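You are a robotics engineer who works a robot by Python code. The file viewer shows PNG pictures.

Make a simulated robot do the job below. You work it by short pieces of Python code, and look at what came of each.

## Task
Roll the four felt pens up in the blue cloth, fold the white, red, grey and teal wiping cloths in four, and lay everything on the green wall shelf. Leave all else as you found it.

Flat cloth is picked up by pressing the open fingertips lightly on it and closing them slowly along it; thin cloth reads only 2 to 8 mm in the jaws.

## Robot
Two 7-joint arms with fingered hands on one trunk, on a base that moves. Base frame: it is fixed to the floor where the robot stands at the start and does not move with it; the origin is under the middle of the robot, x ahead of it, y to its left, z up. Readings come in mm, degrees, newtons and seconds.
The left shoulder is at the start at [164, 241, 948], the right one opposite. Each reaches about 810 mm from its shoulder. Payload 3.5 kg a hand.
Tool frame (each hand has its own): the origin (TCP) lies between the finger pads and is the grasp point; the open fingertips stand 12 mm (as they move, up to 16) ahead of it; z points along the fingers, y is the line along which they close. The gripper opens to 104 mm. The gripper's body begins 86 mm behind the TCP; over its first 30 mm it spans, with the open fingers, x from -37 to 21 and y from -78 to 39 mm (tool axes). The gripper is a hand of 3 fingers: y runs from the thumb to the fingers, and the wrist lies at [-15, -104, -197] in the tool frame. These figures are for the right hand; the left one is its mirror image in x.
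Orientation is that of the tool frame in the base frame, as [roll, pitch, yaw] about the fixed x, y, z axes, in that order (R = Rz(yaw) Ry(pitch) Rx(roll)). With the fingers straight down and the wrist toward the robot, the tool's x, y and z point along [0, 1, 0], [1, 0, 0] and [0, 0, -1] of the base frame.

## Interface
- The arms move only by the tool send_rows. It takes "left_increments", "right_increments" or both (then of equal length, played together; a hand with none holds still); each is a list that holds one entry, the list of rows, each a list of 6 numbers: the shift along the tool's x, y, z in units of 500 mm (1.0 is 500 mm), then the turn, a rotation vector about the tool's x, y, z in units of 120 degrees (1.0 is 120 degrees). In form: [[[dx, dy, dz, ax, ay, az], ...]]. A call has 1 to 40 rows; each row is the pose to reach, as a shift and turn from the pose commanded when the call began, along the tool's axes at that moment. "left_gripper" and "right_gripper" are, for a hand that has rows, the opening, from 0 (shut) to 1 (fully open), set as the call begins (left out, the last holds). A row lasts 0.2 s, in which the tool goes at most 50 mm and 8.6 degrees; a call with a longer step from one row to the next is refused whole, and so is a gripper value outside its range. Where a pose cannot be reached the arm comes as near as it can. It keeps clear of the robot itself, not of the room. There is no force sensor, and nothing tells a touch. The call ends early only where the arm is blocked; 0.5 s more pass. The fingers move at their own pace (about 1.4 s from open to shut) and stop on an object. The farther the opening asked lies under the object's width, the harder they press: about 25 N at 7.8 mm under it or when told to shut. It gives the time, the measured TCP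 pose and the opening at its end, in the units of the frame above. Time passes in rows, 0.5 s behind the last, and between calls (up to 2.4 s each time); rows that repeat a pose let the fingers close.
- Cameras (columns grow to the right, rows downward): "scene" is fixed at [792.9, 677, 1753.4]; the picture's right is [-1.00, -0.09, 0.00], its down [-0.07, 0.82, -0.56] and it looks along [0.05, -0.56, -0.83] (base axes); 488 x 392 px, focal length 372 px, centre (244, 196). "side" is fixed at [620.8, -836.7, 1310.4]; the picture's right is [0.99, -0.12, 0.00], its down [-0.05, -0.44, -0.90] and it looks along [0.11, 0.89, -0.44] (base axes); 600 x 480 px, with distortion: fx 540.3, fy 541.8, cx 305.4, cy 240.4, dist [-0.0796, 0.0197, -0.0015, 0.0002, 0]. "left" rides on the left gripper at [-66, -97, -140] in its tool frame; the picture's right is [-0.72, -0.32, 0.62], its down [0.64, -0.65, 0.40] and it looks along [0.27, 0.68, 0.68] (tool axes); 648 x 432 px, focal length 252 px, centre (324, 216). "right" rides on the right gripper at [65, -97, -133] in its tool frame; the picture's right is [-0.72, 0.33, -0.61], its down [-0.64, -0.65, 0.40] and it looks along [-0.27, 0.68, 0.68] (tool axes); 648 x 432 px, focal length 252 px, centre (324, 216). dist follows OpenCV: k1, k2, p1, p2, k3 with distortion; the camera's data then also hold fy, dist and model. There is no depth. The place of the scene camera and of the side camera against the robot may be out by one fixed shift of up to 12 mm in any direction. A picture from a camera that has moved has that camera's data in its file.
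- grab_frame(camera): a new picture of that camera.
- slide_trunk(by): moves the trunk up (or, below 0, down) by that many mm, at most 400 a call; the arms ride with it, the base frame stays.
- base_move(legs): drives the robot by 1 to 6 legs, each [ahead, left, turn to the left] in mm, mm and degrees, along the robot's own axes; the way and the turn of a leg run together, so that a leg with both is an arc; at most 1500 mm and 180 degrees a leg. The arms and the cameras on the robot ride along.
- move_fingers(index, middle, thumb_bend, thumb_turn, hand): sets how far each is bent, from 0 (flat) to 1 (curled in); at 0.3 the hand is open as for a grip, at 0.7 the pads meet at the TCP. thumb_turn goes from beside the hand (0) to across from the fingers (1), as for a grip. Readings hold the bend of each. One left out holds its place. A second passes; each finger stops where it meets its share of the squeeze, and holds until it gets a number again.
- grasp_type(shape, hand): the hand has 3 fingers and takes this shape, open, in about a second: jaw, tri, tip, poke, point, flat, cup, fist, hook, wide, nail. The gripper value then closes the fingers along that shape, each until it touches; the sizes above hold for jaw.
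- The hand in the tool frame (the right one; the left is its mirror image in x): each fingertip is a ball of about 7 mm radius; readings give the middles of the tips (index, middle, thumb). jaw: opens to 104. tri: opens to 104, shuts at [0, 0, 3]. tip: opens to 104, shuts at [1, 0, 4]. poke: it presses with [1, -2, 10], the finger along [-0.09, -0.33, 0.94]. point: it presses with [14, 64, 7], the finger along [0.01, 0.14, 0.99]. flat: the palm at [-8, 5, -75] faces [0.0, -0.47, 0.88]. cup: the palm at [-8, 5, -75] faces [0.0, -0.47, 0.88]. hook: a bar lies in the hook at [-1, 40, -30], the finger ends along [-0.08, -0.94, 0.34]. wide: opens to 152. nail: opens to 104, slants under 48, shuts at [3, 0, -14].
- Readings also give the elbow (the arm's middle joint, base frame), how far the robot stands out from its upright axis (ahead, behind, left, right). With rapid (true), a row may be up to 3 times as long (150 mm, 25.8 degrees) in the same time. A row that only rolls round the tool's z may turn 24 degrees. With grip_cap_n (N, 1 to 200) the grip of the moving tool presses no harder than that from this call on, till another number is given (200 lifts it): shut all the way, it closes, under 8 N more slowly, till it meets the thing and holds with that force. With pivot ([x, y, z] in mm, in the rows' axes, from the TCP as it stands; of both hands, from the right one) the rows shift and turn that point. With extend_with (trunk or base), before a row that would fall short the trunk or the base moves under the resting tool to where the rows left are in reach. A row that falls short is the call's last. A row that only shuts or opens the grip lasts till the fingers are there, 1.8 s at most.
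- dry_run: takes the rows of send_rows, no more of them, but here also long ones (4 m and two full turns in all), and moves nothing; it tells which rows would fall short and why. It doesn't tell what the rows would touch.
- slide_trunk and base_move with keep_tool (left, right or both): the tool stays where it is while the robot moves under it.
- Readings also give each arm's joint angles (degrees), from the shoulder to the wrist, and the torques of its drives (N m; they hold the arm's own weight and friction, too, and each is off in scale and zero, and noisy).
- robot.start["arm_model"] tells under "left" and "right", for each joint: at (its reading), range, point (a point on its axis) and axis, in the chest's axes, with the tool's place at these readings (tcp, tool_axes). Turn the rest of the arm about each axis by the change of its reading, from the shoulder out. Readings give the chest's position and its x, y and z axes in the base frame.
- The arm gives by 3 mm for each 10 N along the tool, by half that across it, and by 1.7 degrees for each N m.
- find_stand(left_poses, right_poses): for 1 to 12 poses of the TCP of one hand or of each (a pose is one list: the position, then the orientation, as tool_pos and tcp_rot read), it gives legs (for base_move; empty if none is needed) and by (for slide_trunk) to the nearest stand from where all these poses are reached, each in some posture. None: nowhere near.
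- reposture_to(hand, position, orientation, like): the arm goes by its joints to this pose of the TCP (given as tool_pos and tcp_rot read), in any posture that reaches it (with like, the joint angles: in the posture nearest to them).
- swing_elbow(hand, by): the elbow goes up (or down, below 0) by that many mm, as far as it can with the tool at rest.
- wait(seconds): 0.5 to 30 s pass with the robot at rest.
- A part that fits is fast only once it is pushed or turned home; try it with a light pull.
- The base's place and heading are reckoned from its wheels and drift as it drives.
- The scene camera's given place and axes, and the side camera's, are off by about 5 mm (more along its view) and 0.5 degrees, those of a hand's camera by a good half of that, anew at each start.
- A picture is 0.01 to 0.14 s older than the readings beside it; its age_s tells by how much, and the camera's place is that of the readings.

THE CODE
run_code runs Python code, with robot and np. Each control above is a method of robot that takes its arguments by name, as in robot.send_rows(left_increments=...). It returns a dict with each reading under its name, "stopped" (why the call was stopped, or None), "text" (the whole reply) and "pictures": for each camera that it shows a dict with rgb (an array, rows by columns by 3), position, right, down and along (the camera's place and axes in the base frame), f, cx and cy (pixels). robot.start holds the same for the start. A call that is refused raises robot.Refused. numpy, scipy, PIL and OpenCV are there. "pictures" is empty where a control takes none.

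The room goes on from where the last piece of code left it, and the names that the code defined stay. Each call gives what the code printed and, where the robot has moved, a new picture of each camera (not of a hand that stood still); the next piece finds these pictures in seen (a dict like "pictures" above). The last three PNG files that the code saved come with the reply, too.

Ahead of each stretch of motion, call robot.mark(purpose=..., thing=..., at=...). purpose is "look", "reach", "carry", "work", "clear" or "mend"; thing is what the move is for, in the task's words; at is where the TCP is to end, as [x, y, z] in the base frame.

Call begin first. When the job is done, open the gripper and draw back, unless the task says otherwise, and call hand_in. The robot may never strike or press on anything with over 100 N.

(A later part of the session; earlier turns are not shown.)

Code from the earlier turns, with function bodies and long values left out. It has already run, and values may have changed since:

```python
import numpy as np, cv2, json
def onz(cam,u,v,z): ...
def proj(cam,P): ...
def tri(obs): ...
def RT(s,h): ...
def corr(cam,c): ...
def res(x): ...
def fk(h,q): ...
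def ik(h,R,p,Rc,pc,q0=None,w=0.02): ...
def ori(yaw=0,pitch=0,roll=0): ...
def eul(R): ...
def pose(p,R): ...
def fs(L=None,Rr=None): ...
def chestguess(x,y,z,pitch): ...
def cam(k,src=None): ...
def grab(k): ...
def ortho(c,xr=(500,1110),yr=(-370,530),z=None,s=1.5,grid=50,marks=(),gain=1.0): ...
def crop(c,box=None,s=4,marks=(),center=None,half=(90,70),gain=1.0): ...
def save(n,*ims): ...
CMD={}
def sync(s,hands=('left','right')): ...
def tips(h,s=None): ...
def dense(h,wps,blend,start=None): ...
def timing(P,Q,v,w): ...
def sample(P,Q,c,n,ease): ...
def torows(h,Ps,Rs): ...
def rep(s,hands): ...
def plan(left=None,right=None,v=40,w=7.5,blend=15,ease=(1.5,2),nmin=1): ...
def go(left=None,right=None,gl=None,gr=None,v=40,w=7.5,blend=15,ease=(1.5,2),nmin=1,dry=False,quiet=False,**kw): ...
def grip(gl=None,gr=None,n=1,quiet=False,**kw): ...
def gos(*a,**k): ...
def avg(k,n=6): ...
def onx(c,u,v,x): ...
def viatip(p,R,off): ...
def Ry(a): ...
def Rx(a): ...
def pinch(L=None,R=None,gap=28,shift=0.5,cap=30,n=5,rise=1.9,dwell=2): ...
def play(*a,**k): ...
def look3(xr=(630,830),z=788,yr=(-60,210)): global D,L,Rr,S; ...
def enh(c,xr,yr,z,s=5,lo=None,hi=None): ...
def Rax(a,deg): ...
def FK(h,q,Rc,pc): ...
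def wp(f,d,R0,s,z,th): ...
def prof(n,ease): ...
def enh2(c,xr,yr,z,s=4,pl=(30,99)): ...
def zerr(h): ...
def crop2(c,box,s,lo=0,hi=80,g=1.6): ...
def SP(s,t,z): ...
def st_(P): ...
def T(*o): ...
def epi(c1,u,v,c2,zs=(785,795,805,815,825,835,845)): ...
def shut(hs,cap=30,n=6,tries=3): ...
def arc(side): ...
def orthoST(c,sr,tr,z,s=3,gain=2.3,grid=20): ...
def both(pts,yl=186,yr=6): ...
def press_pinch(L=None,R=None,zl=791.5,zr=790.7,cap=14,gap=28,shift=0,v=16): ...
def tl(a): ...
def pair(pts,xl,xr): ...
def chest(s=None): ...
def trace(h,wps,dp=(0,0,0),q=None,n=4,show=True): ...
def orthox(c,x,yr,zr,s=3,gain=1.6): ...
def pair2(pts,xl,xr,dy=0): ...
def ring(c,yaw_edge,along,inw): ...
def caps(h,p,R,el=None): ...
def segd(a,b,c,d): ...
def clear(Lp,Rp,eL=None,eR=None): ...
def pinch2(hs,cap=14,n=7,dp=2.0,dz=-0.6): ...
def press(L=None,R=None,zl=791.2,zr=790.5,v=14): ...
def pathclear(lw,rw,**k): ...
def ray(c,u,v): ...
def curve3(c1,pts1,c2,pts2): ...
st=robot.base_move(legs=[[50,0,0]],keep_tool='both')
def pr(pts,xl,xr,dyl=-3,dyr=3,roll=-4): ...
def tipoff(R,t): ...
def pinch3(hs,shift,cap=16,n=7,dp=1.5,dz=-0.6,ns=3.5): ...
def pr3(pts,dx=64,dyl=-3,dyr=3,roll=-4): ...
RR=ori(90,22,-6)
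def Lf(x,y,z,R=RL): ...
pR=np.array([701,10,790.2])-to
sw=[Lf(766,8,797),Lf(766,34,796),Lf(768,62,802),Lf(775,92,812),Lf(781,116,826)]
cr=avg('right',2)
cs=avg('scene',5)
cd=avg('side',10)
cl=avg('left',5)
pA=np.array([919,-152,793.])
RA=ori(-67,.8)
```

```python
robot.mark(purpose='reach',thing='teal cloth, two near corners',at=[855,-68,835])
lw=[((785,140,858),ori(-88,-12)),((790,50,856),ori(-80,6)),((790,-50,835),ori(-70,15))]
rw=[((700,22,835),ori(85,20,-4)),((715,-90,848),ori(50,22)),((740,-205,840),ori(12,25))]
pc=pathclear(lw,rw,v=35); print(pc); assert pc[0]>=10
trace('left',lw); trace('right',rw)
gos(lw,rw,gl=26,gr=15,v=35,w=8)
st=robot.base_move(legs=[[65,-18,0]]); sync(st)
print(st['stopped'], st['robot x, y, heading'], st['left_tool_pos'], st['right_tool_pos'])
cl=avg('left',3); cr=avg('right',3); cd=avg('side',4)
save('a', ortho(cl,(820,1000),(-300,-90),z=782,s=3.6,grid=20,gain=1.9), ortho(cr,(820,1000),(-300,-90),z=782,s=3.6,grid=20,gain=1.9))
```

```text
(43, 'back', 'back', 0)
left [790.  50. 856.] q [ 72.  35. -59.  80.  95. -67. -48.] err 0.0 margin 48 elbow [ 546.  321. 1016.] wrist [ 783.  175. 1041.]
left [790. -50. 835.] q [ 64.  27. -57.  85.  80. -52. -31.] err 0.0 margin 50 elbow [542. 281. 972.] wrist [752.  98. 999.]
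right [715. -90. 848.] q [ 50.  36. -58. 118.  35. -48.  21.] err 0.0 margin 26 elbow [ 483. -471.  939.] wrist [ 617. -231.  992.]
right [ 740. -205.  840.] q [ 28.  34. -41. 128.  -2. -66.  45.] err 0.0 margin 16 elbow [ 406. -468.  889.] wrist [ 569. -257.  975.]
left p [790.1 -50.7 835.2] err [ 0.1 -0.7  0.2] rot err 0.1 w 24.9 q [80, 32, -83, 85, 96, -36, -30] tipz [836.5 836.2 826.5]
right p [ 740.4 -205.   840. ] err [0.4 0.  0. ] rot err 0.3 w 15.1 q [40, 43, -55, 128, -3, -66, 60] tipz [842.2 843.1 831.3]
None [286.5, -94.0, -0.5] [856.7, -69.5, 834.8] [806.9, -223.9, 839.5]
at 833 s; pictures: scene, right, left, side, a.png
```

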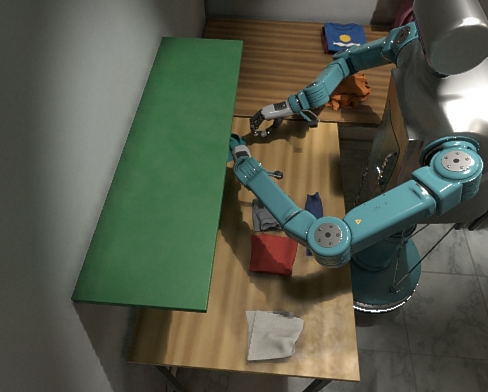

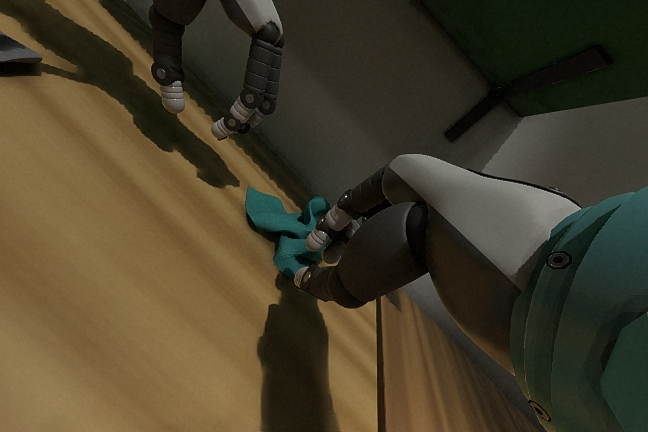

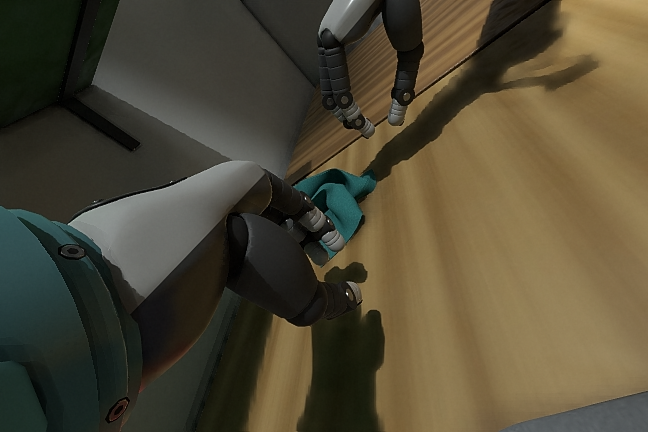

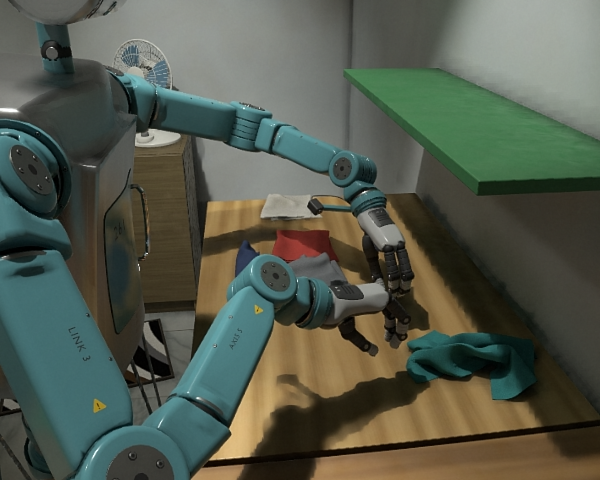

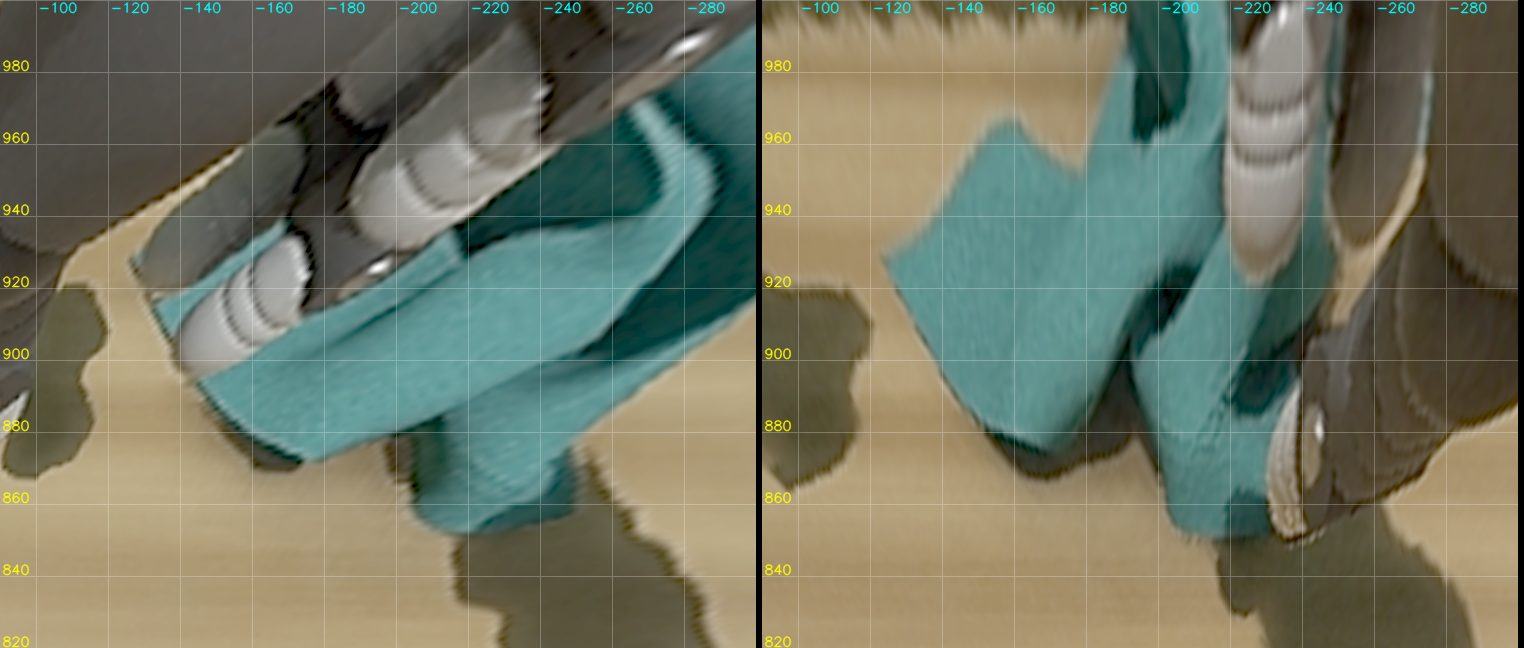

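```python
RA=ori(-62,.8); RB=ori(5,25)
tB=tipoff(RB,[0,-15,3.3]); pB=np.array([868,-234,789.])-tB; print(pB)
pA=np.array([924.5,-158.5,793.])
print(clear((pA,RA),(pB,RB)))
lw=[((905,-125,824),ori(-65,6)),((924.5,-158.5,812),RA),((924.5,-158.5,803),RA)]
rw=[((850,-230,825),ori(8,25)),(pB+[0,0,14],RB),(pB+[0,0,8],RB)]
pc=pathclear(lw,rw,v=20); print(pc); trace('left',lw)
assert pc[0]>=8
robot.mark(purpose='reach',thing='teal cloth, two near corners',at=[924.5,-158.5,793])
gos(lw,rw,v=20,blend=6)
cl=avg('left',3); cr=avg('right',3); cd=avg('side',4)
print(tips('left'),tips('right'))
save('a', ortho(cl,(820,1000),(-300,-90),z=783,s=3.6,grid=20,gain=1.9,marks=list(tips('left')*[1,1,0]+[0,0,783])), ortho(cr,(820,1000),(-300,-90),z=783,s=3.6,grid=20,gain=1.9,marks=list(tips('left')*[1,1,0]+[0,0,783])))
save('b', crop(cd,(390,300,500,400),s=6,gain=1.5), crop(cl,(270,190,430,350),s=3.7,gain=2.0))
```

```text
[ 880.2 -232.9  798.3]
(17, 'f2', 'f2')
(17, 'f2', 'f2', 7)
left [ 924.5 -158.5  812. ] q [ 82.  -3. -73.  41.  80. -51. -26.] err 0.0 margin 20 elbow [ 663.  108. 1038.] wrist [ 887.  -57. 1008.]
left [ 924.5 -158.5  803. ] q [ 81.  -3. -73.  39.  80. -51. -28.] err 0.0 margin 20 elbow [ 661.  104. 1035.] wrist [887. -57. 999.]
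left p [ 924.5 -159.   802.9] err [ 0.  -0.5 -0.1] rot err 0.4 w 24.9 q [85, -2, -85, 39, 92, -46, -28] tipz [799.4 799.  799.3]
right p [ 880.1 -232.9  806.5] err [-0.1  0.   0.2] rot err 0.2 w 15.1 q [43, 34, -54, 109, -5, -62, 60] tipz [808.6 809.5 797.9]
[[ 927.8 -179.1  799.4]
 [ 943.6 -171.1  799. ]
 [ 915.  -140.   799.3]] [[ 893.4 -225.5  808.6]
 [ 895.9 -242.2  809.5]
 [ 867.9 -234.1  797.9]]
at 836 s; pictures: scene, right, left, side, a.png, b.png
```

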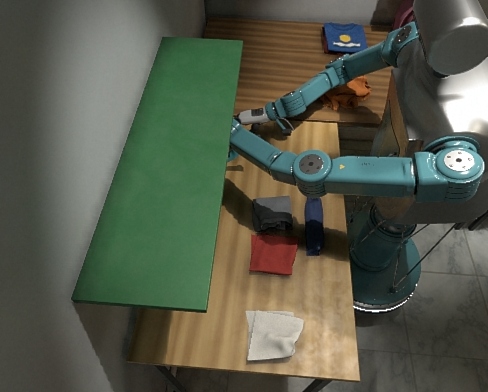

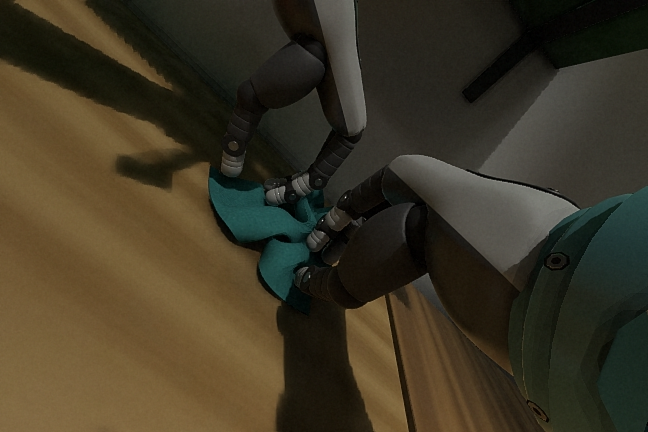

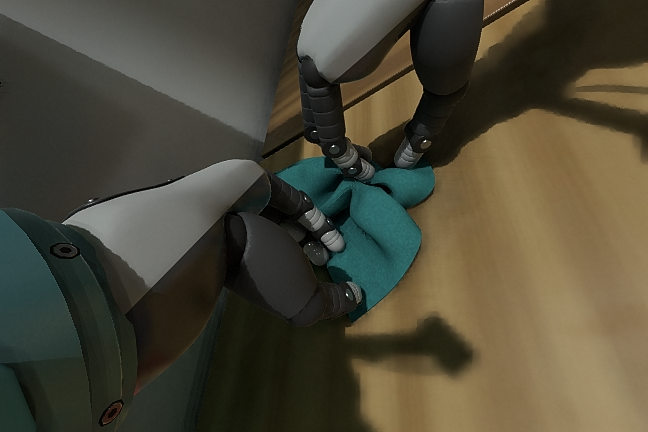

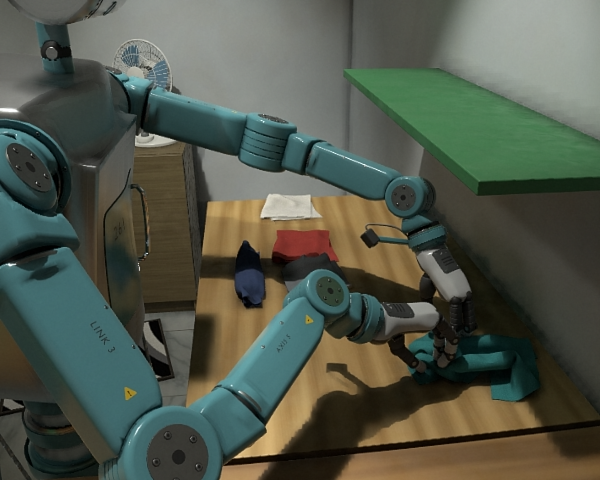

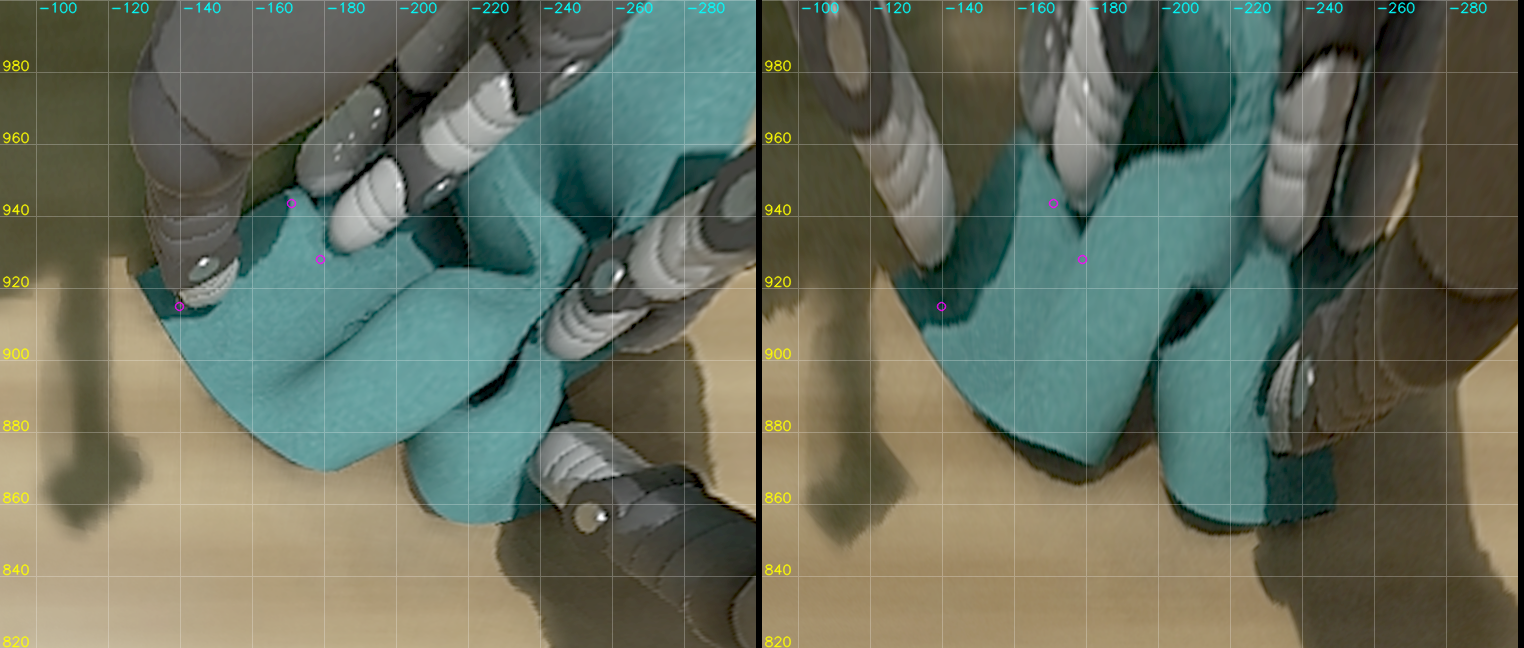

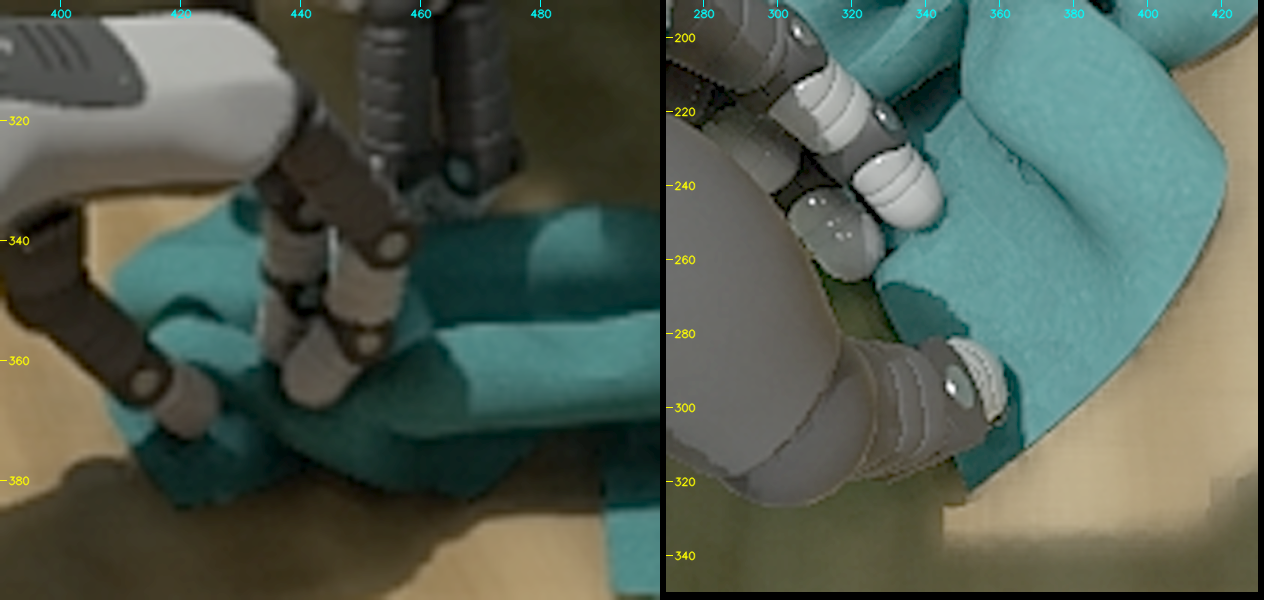

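```python
pB=np.array([866,-234.5,788.2])-tB
gos([((920.5,-159.5,796),RA),((920.5,-159.5,791.3),RA)],[(pB+[0,0,4],RB),(pB,RB)],v=8,blend=0)
print(zerr('left'),zerr('right'))
robot.mark(purpose='work',thing='teal cloth, pinch the first corner',at=[915,-150,812])
pinch2(['left'],cap=14,dp=1.5)
gos([((914,-148,814),ori(-60,4))],None,v=14)
cl=avg('left',3); cr=avg('right',3); cd=avg('side',3)
print(st['left_fingertips'])
save('b', crop(cr,(190,130,370,330),s=3.4,gain=2.2), crop(cl,(270,150,450,350),s=3.4,gain=2.0))
```

```text
left p [ 921.2 -159.9  794.3] err [ 0.7 -0.4  3. ] rot err 0.5 w 25.2 q [84, -2, -85, 40, 92, -45, -28] tipz [790.1 790.5 790.6]
right p [ 878.2 -233.2  798.7] err [0.  0.2 1.2] rot err 0.2 w 15.4 q [43, 34, -55, 108, -6, -61, 61] tipz [800.8 801.8 790.1]
3.0 1.169910376668554
[('left', 0.0, np.float64(4.1), [[-6.7, 7.0, 5.0], [10.8, 0.5, 3.7], [0.3, -5.3, 3.2]])]
left p [ 913.4 -147.8  814.8] err [-0.6  0.2  0.8] rot err 0.1 w 0.0 q [86, 6, -90, 56, 88, -41, -15] tipz [809.6 811.5 812.4]
[[-5.5, 5.6, 5.6], [11.1, -1.7, 3.2], [1.6, -0.8, 2.4]]
at 839 s; pictures: scene, right, left, side, b.png
```

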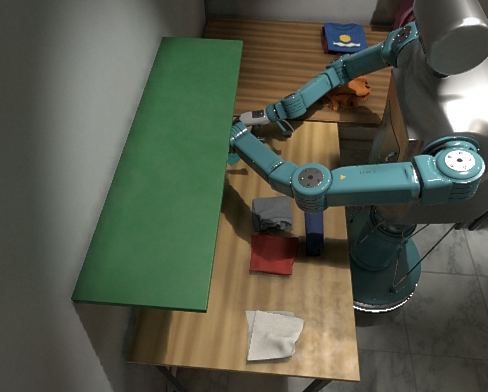

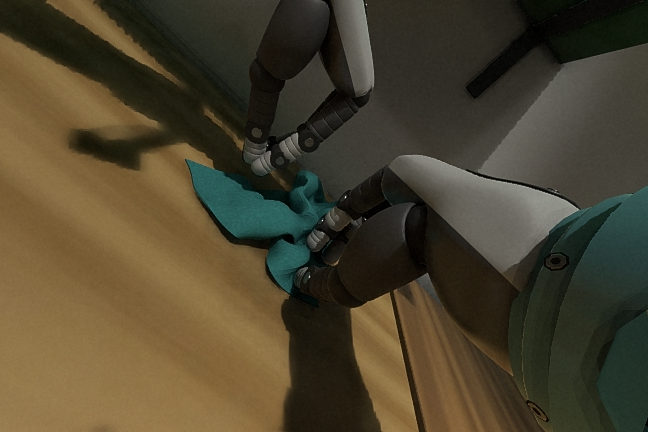

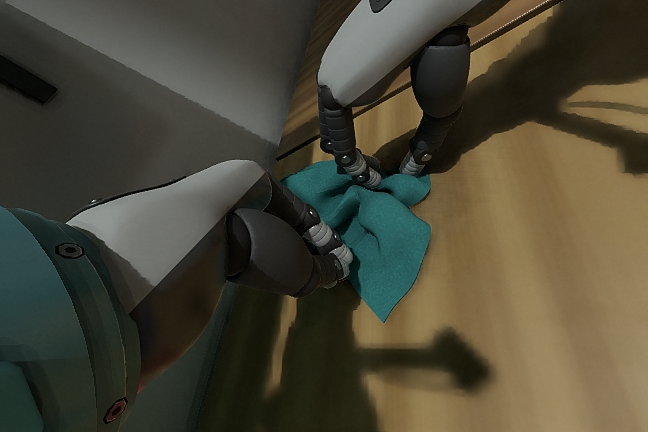

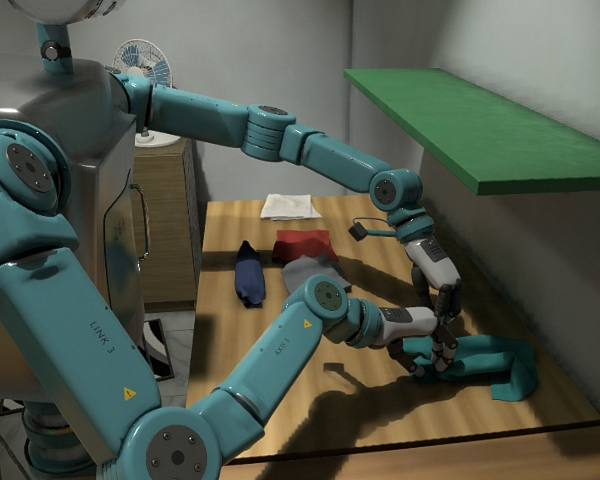

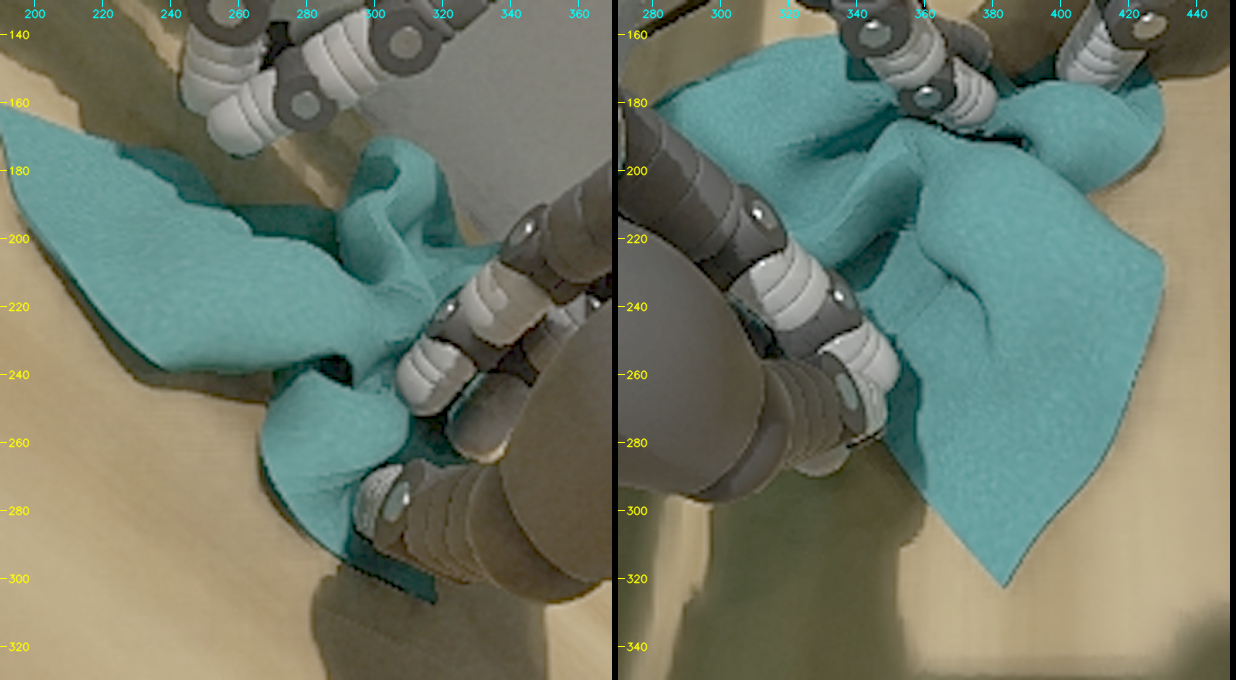

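```python
print(T((cl,383.5,322.5),(cr,186,159)))
save('a', ortho(cl,(820,1000),(-280,-70),z=783,s=3.6,grid=20,gain=1.9), ortho(cr,(820,1000),(-280,-70),z=783,s=3.6,grid=20,gain=1.9))
```

```text
[ 893.6 -118.9  781.8] s,t,z [ 785.1 -441.9  781.8] [1.0, 1.0]
[ 893.6 -118.9  781.8]
at 839 s; pictures: a.png
```

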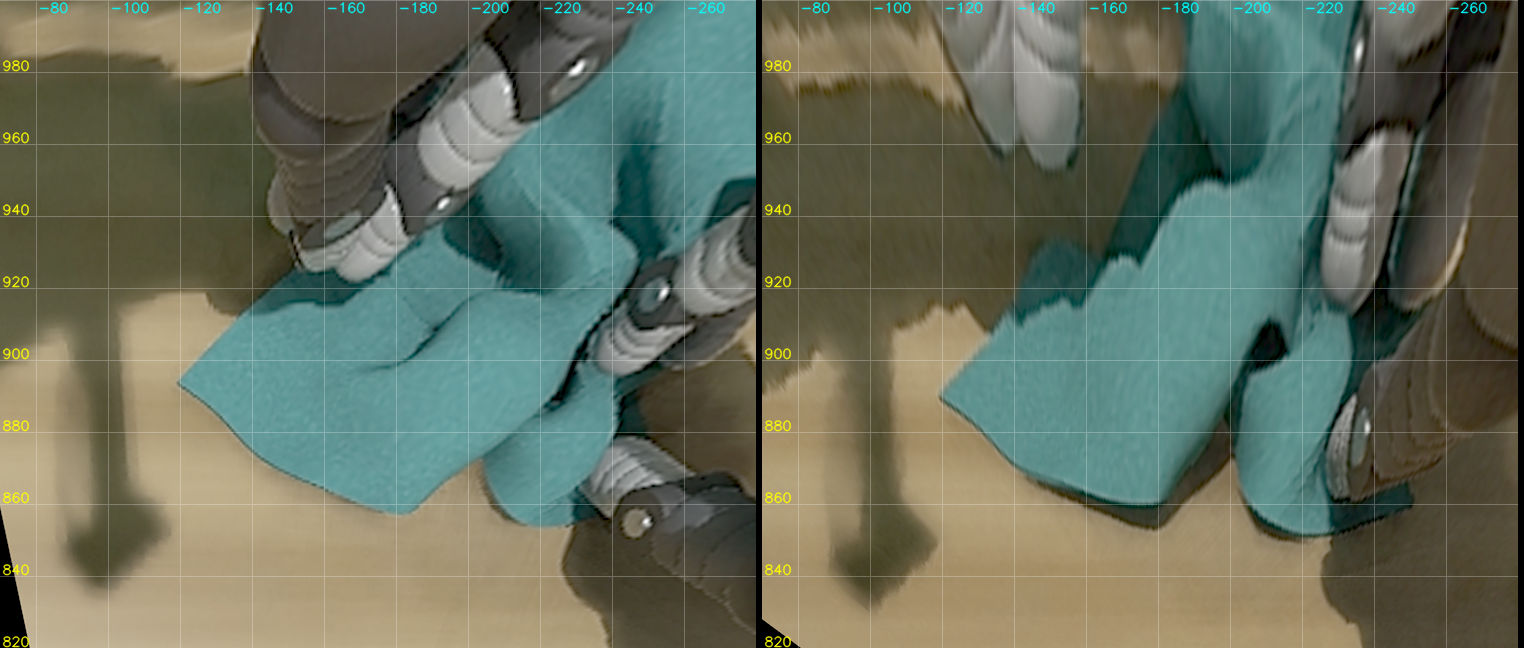

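```python
RA=ori(-48,.8); pA=np.array([897,-157,793.])
print(clear((pA,RA),CMD['right'][::-1]))
lw=[((903,-152,814),ori(-52,2)),((897,-157,808),RA),((897,-157,800),RA)]
pc=pathclear(lw,[CMD['right'][::-1]],v=15); print(pc); assert pc[0]>=4
robot.mark(purpose='mend',thing='teal cloth, first corner missed',at=[897,-157,792])
gos(lw[:1],None,gl=32,v=8,nmin=3)
gos(lw[1:],None,v=12)
cl=avg('left',3); cr=avg('right',3)
print(tips('left'))
mk=list(tips('left')*[1,1,0]+[0,0,783])
save('a', ortho(cl,(820,1000),(-280,-70),z=783,s=3.6,grid=20,gain=1.9,marks=mk), ortho(cr,(820,1000),(-280,-70),z=783,s=3.6,grid=20,gain=1.9,marks=mk))
```

```text
(13, 'f2', 'f2')
(13, 'f2', 'f2', 2)
left p [ 903.  -152.3  814.6] err [ 0.  -0.3  0.6] rot err 0.1 w 31.4 q [89, 7, -94, 62, 78, -40, 7] tipz [811.8 811.  810.7]
left p [ 897.5 -156.1  800.7] err [0.  0.5 0. ] rot err 0.2 w 31.9 q [88, 6, -96, 63, 72, -40, 16] tipz [797.4 796.7 797.2]
[[ 907.9 -177.   797.4]
 [ 921.1 -167.4  796.7]
 [ 881.8 -138.3  797.2]]
at 841 s; pictures: scene, left, side, a.png
```

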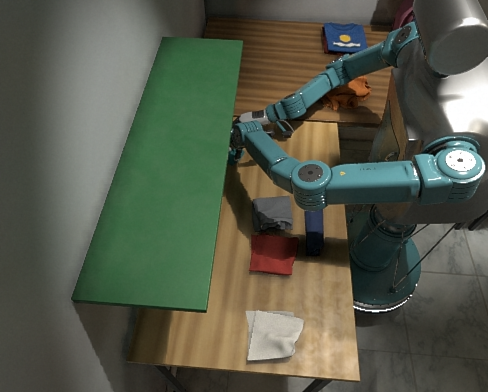

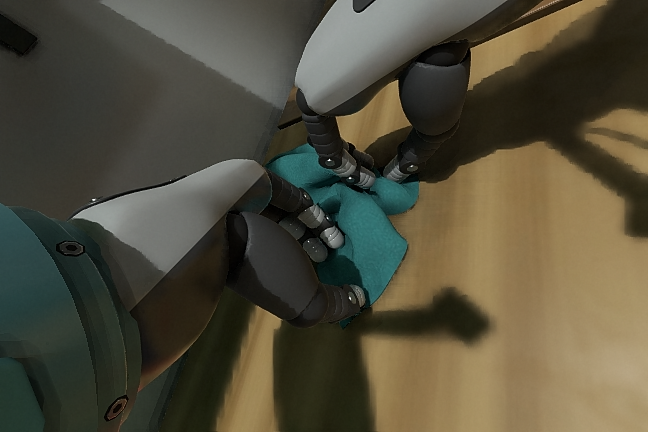

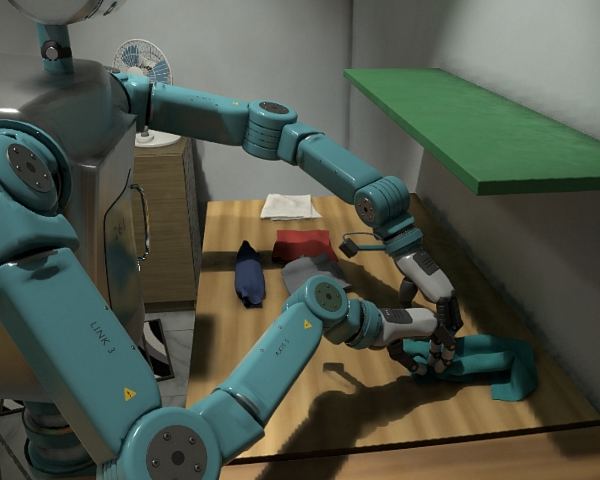

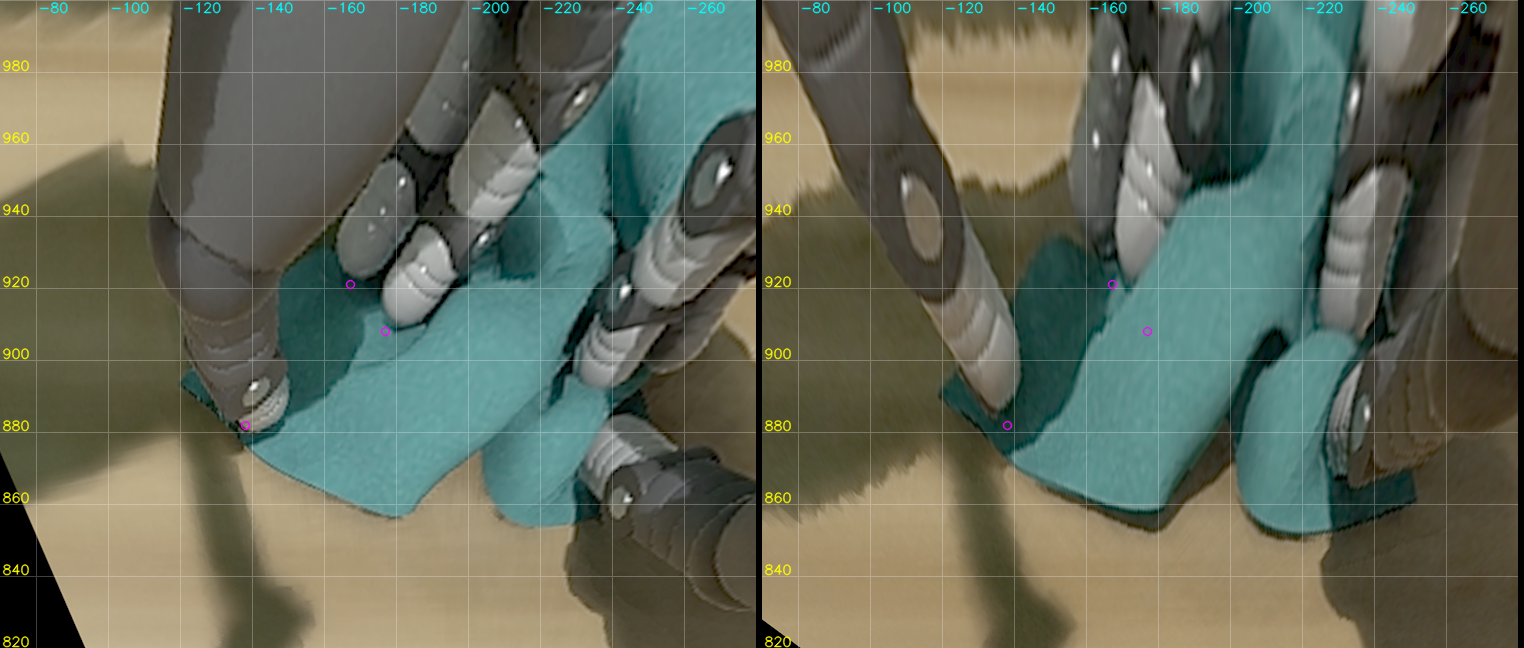

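```python
gos([((899.5,-160,796.5),RA),((899.5,-160,792.2),RA)],None,v=8,blend=0)
print(zerr('left'),tips('left'))
pinch2(['left'],cap=14,dp=1.5)
gos([((895,-150,814),ori(-48,4))],None,v=14)
cl=avg('left',3); cr=avg('right',3)
print(st['left_fingertips'])
save('b', crop(cr,(170,120,370,330),s=3.4,gain=2.2), crop(cl,(270,150,450,350),s=3.4,gain=2.0))
```

```text
left p [ 899.7 -160.7  794.1] err [ 0.2 -0.7  1.9] rot err 0.3 w 32.2 q [88, 4, -96, 61, 72, -40, 15] tipz [790.9 790.1 790.5]
1.8999999999999773 [[ 910.3 -181.5  790.9]
 [ 922.6 -170.2  790.1]
 [ 883.8 -143.1  790.5]]
[('left', 0.0, np.float64(4.2), [[-7.2, 4.6, 4.2], [10.8, 4.3, 4.3], [0.3, -9.5, 5.0]])]
left p [ 894.5 -150.2  814.6] err [-0.5 -0.2  0.6] rot err 0.2 w 0.0 q [90, 10, -98, 70, 68, -38, 22] tipz [810.9 810.2 810.4]
[[-6.9, 2.6, 3.9], [9.2, 3.1, 4.6], [-0.5, -7.7, 3.7]]
at 846 s; pictures: scene, left, side, b.png
```

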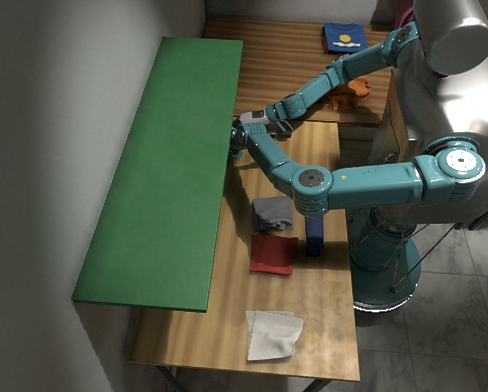

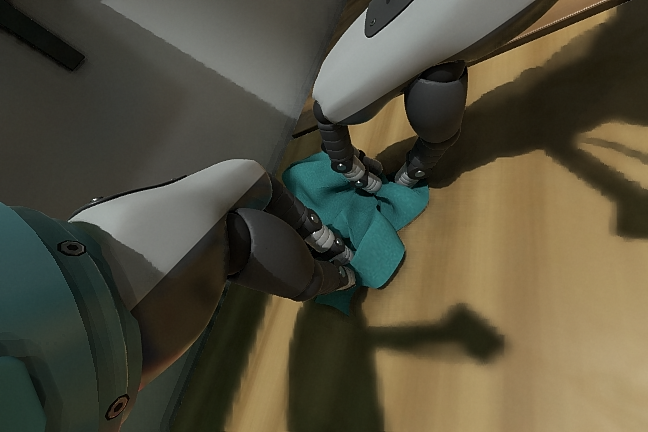

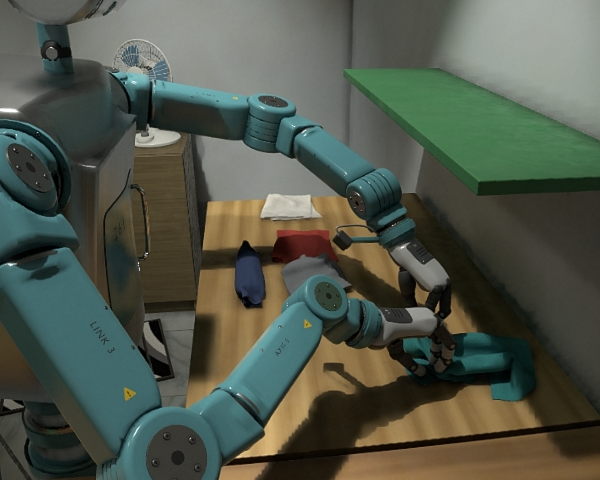

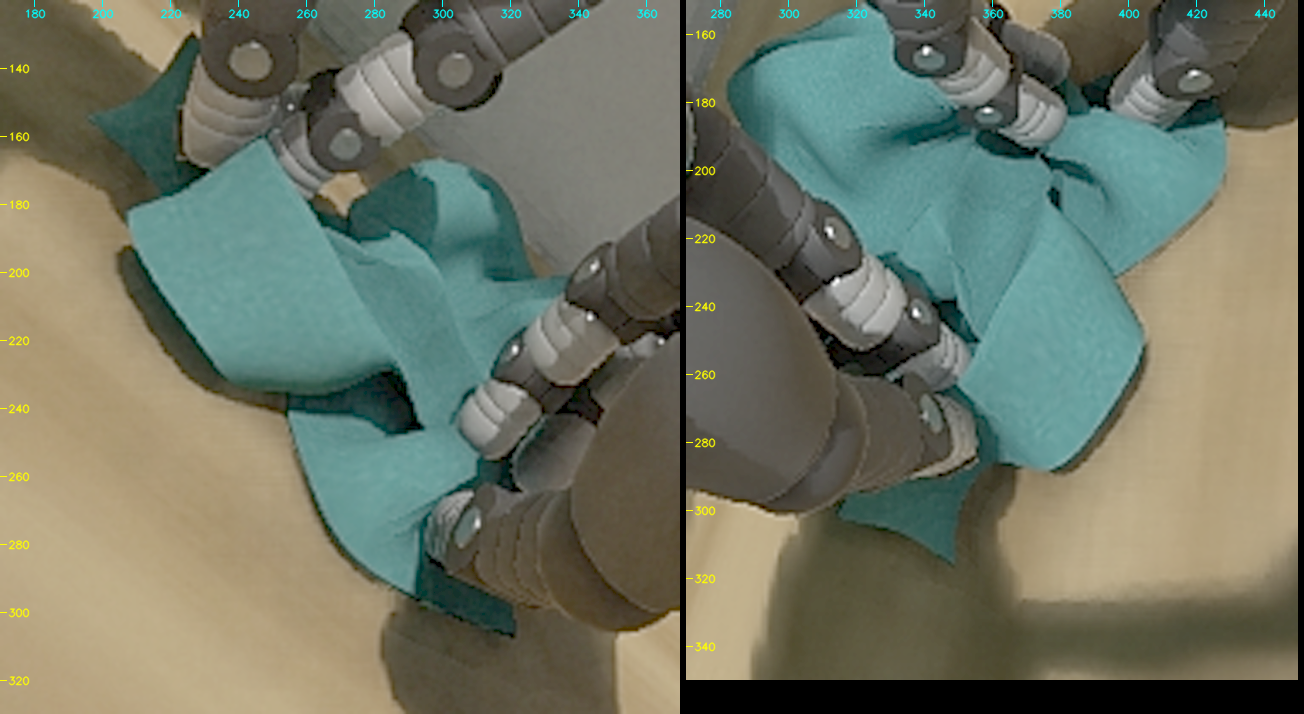

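```python
lw=[((878,-105,824),ori(-32,5)),((855,-52,824),ori(-15,5))]
pc=pathclear(lw,[CMD['right'][::-1]],v=15); print(pc); assert pc[0]>=8
robot.mark(purpose='work',thing='teal cloth, stretch out its near edge',at=[855,-52,824])
gos(lw,None,v=18)
cl=avg('left',3); cr=avg('right',3); cd=avg('side',3)
print(st['left_fingertips'])
save('a', ortho(cl,(820,1060),(-320,-30),z=783,s=2.6,grid=20,gain=1.9), ortho(cr,(820,1060),(-320,-30),z=783,s=2.6,grid=20,gain=2.2))
save('b', crop(cd,(380,280,550,410),s=5,gain=1.5), crop(cr,(170,120,400,330),s=3,gain=2.2))
```

```text
(23, 'f2', 'f2', 0)
left p [855.3 -52.  824.7] err [ 0.3 -0.   0.7] rot err 0.2 w 0.0 q [88, 26, -96, 101, 35, -65, 74] tipz [821.1 820.4 820.3]
[[-6.9, 2.6, 3.9], [9.2, 3.1, 4.6], [-0.5, -7.7, 3.7]]
at 848 s; pictures: scene, left, side, a.png, b.png
```

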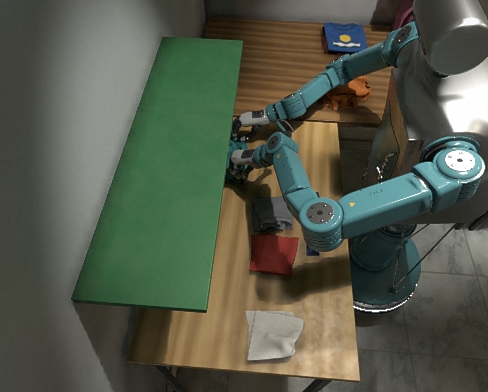

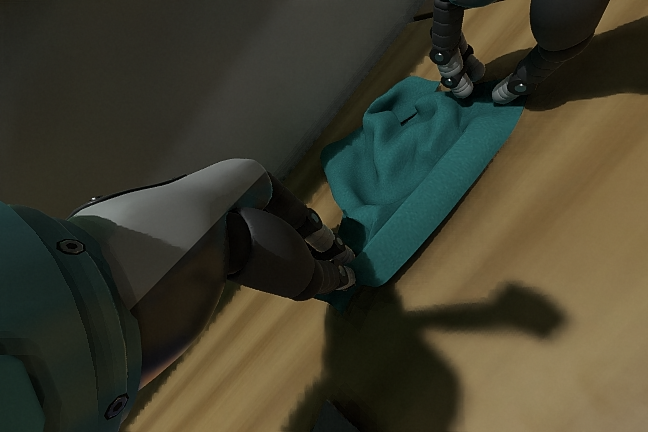

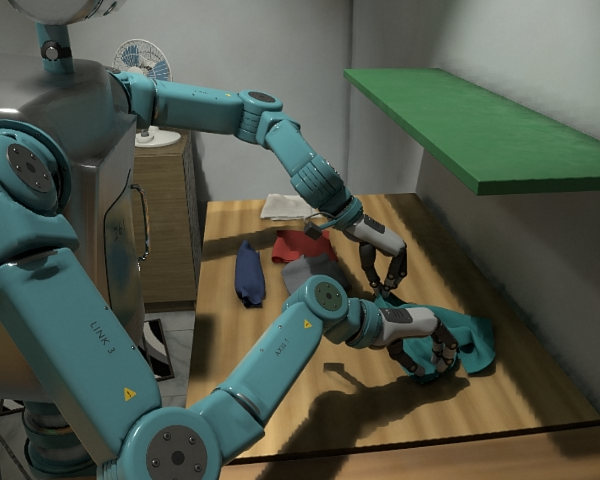

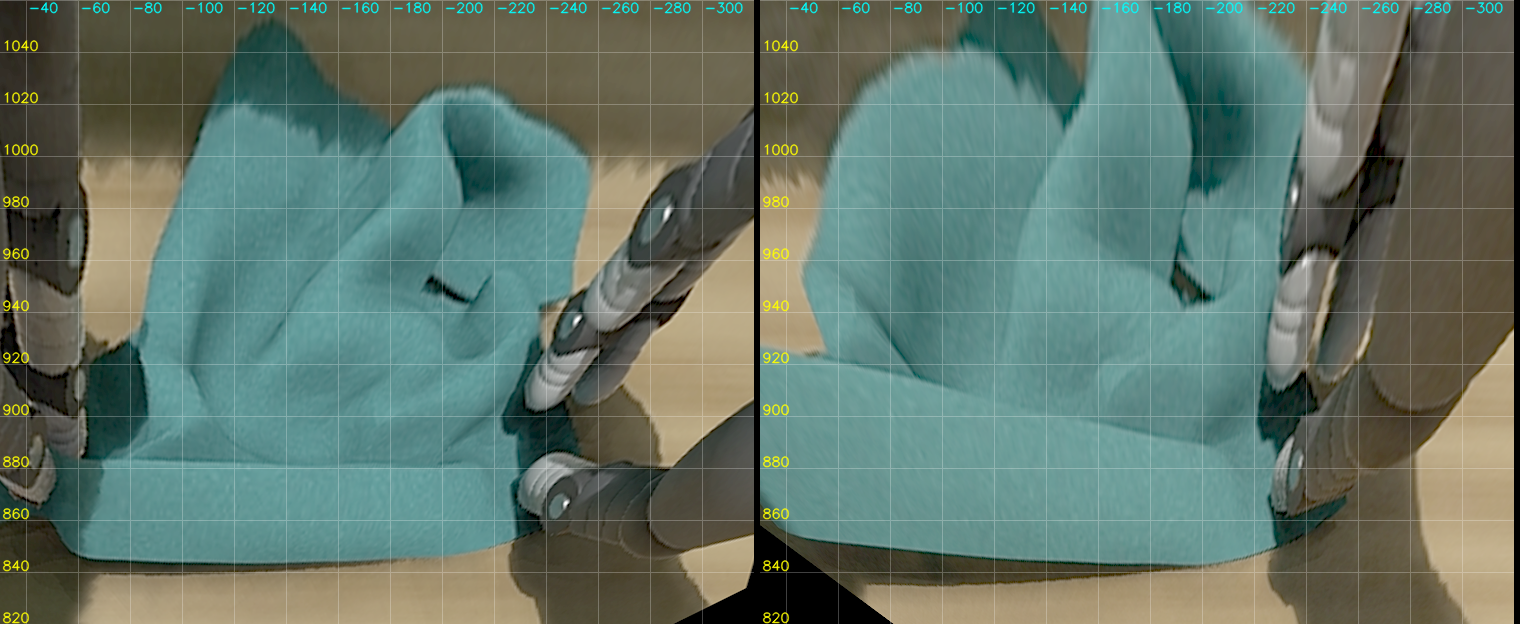

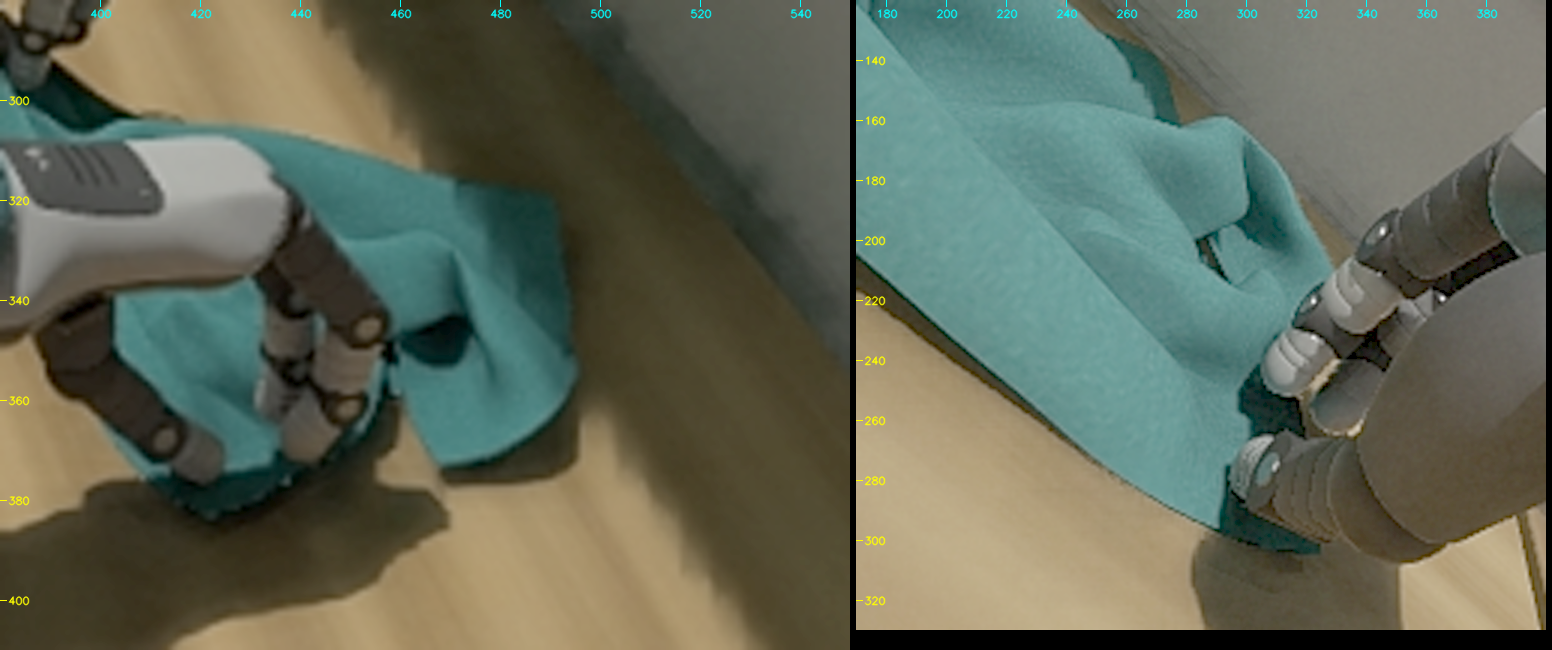

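```python
RB=ori(22,.8); tB=tipoff(RB,[0,-23.5,3.3]); pB=np.array([865,-234.5,788.6])-tB; print(pB)
lw=[((858,-62,816),ori(-10,4))]
rw=[(pB+[0,0,3],RB)]
pc=pathclear(lw,rw,v=15); print(pc); assert pc[0]>=8
robot.mark(purpose='reach',thing='teal cloth, second corner',at=[float(a) for a in pB])
gos(lw,rw,gr=32,v=10,w=6)
print(zerr('right'),tips('right'))
cl=avg('left',3); cr=avg('right',3)
mk=list(tips('right')*[1,1,0]+[0,0,783])
save('a', ortho(cl,(830,960),(-280,-160),z=783,s=5,grid=20,gain=1.9,marks=mk), ortho(cr,(830,960),(-280,-160),z=783,s=5,grid=20,gain=2.2,marks=mk))
cd=avg('side',3); save('b', crop(cd,(390,320,500,400),s=6,gain=1.7))
```

```text
[ 886.7 -225.7  792.2]
(56, 'cam', 'cam', 3)
left p [858.3 -61.8 816.1] err [0.3 0.2 0.1] rot err 0.2 w 0.0 q [86, 22, -95, 98, 34, -69, 78] tipz [812.4 811.8 811.8]
right p [ 887.2 -226.1  795.8] err [ 0.5 -0.4  0.6] rot err 0.2 w 30.2 q [62, 33, -59, 93, 40, -64, 30] tipz [792.  792.2 792.2]
0.572210432799352 [[ 907.4 -211.7  792. ]
 [ 912.4 -227.7  792.2]
 [ 866.2 -234.   792.2]]
at 850 s; pictures: scene, right, left, side, a.png, b.png
```

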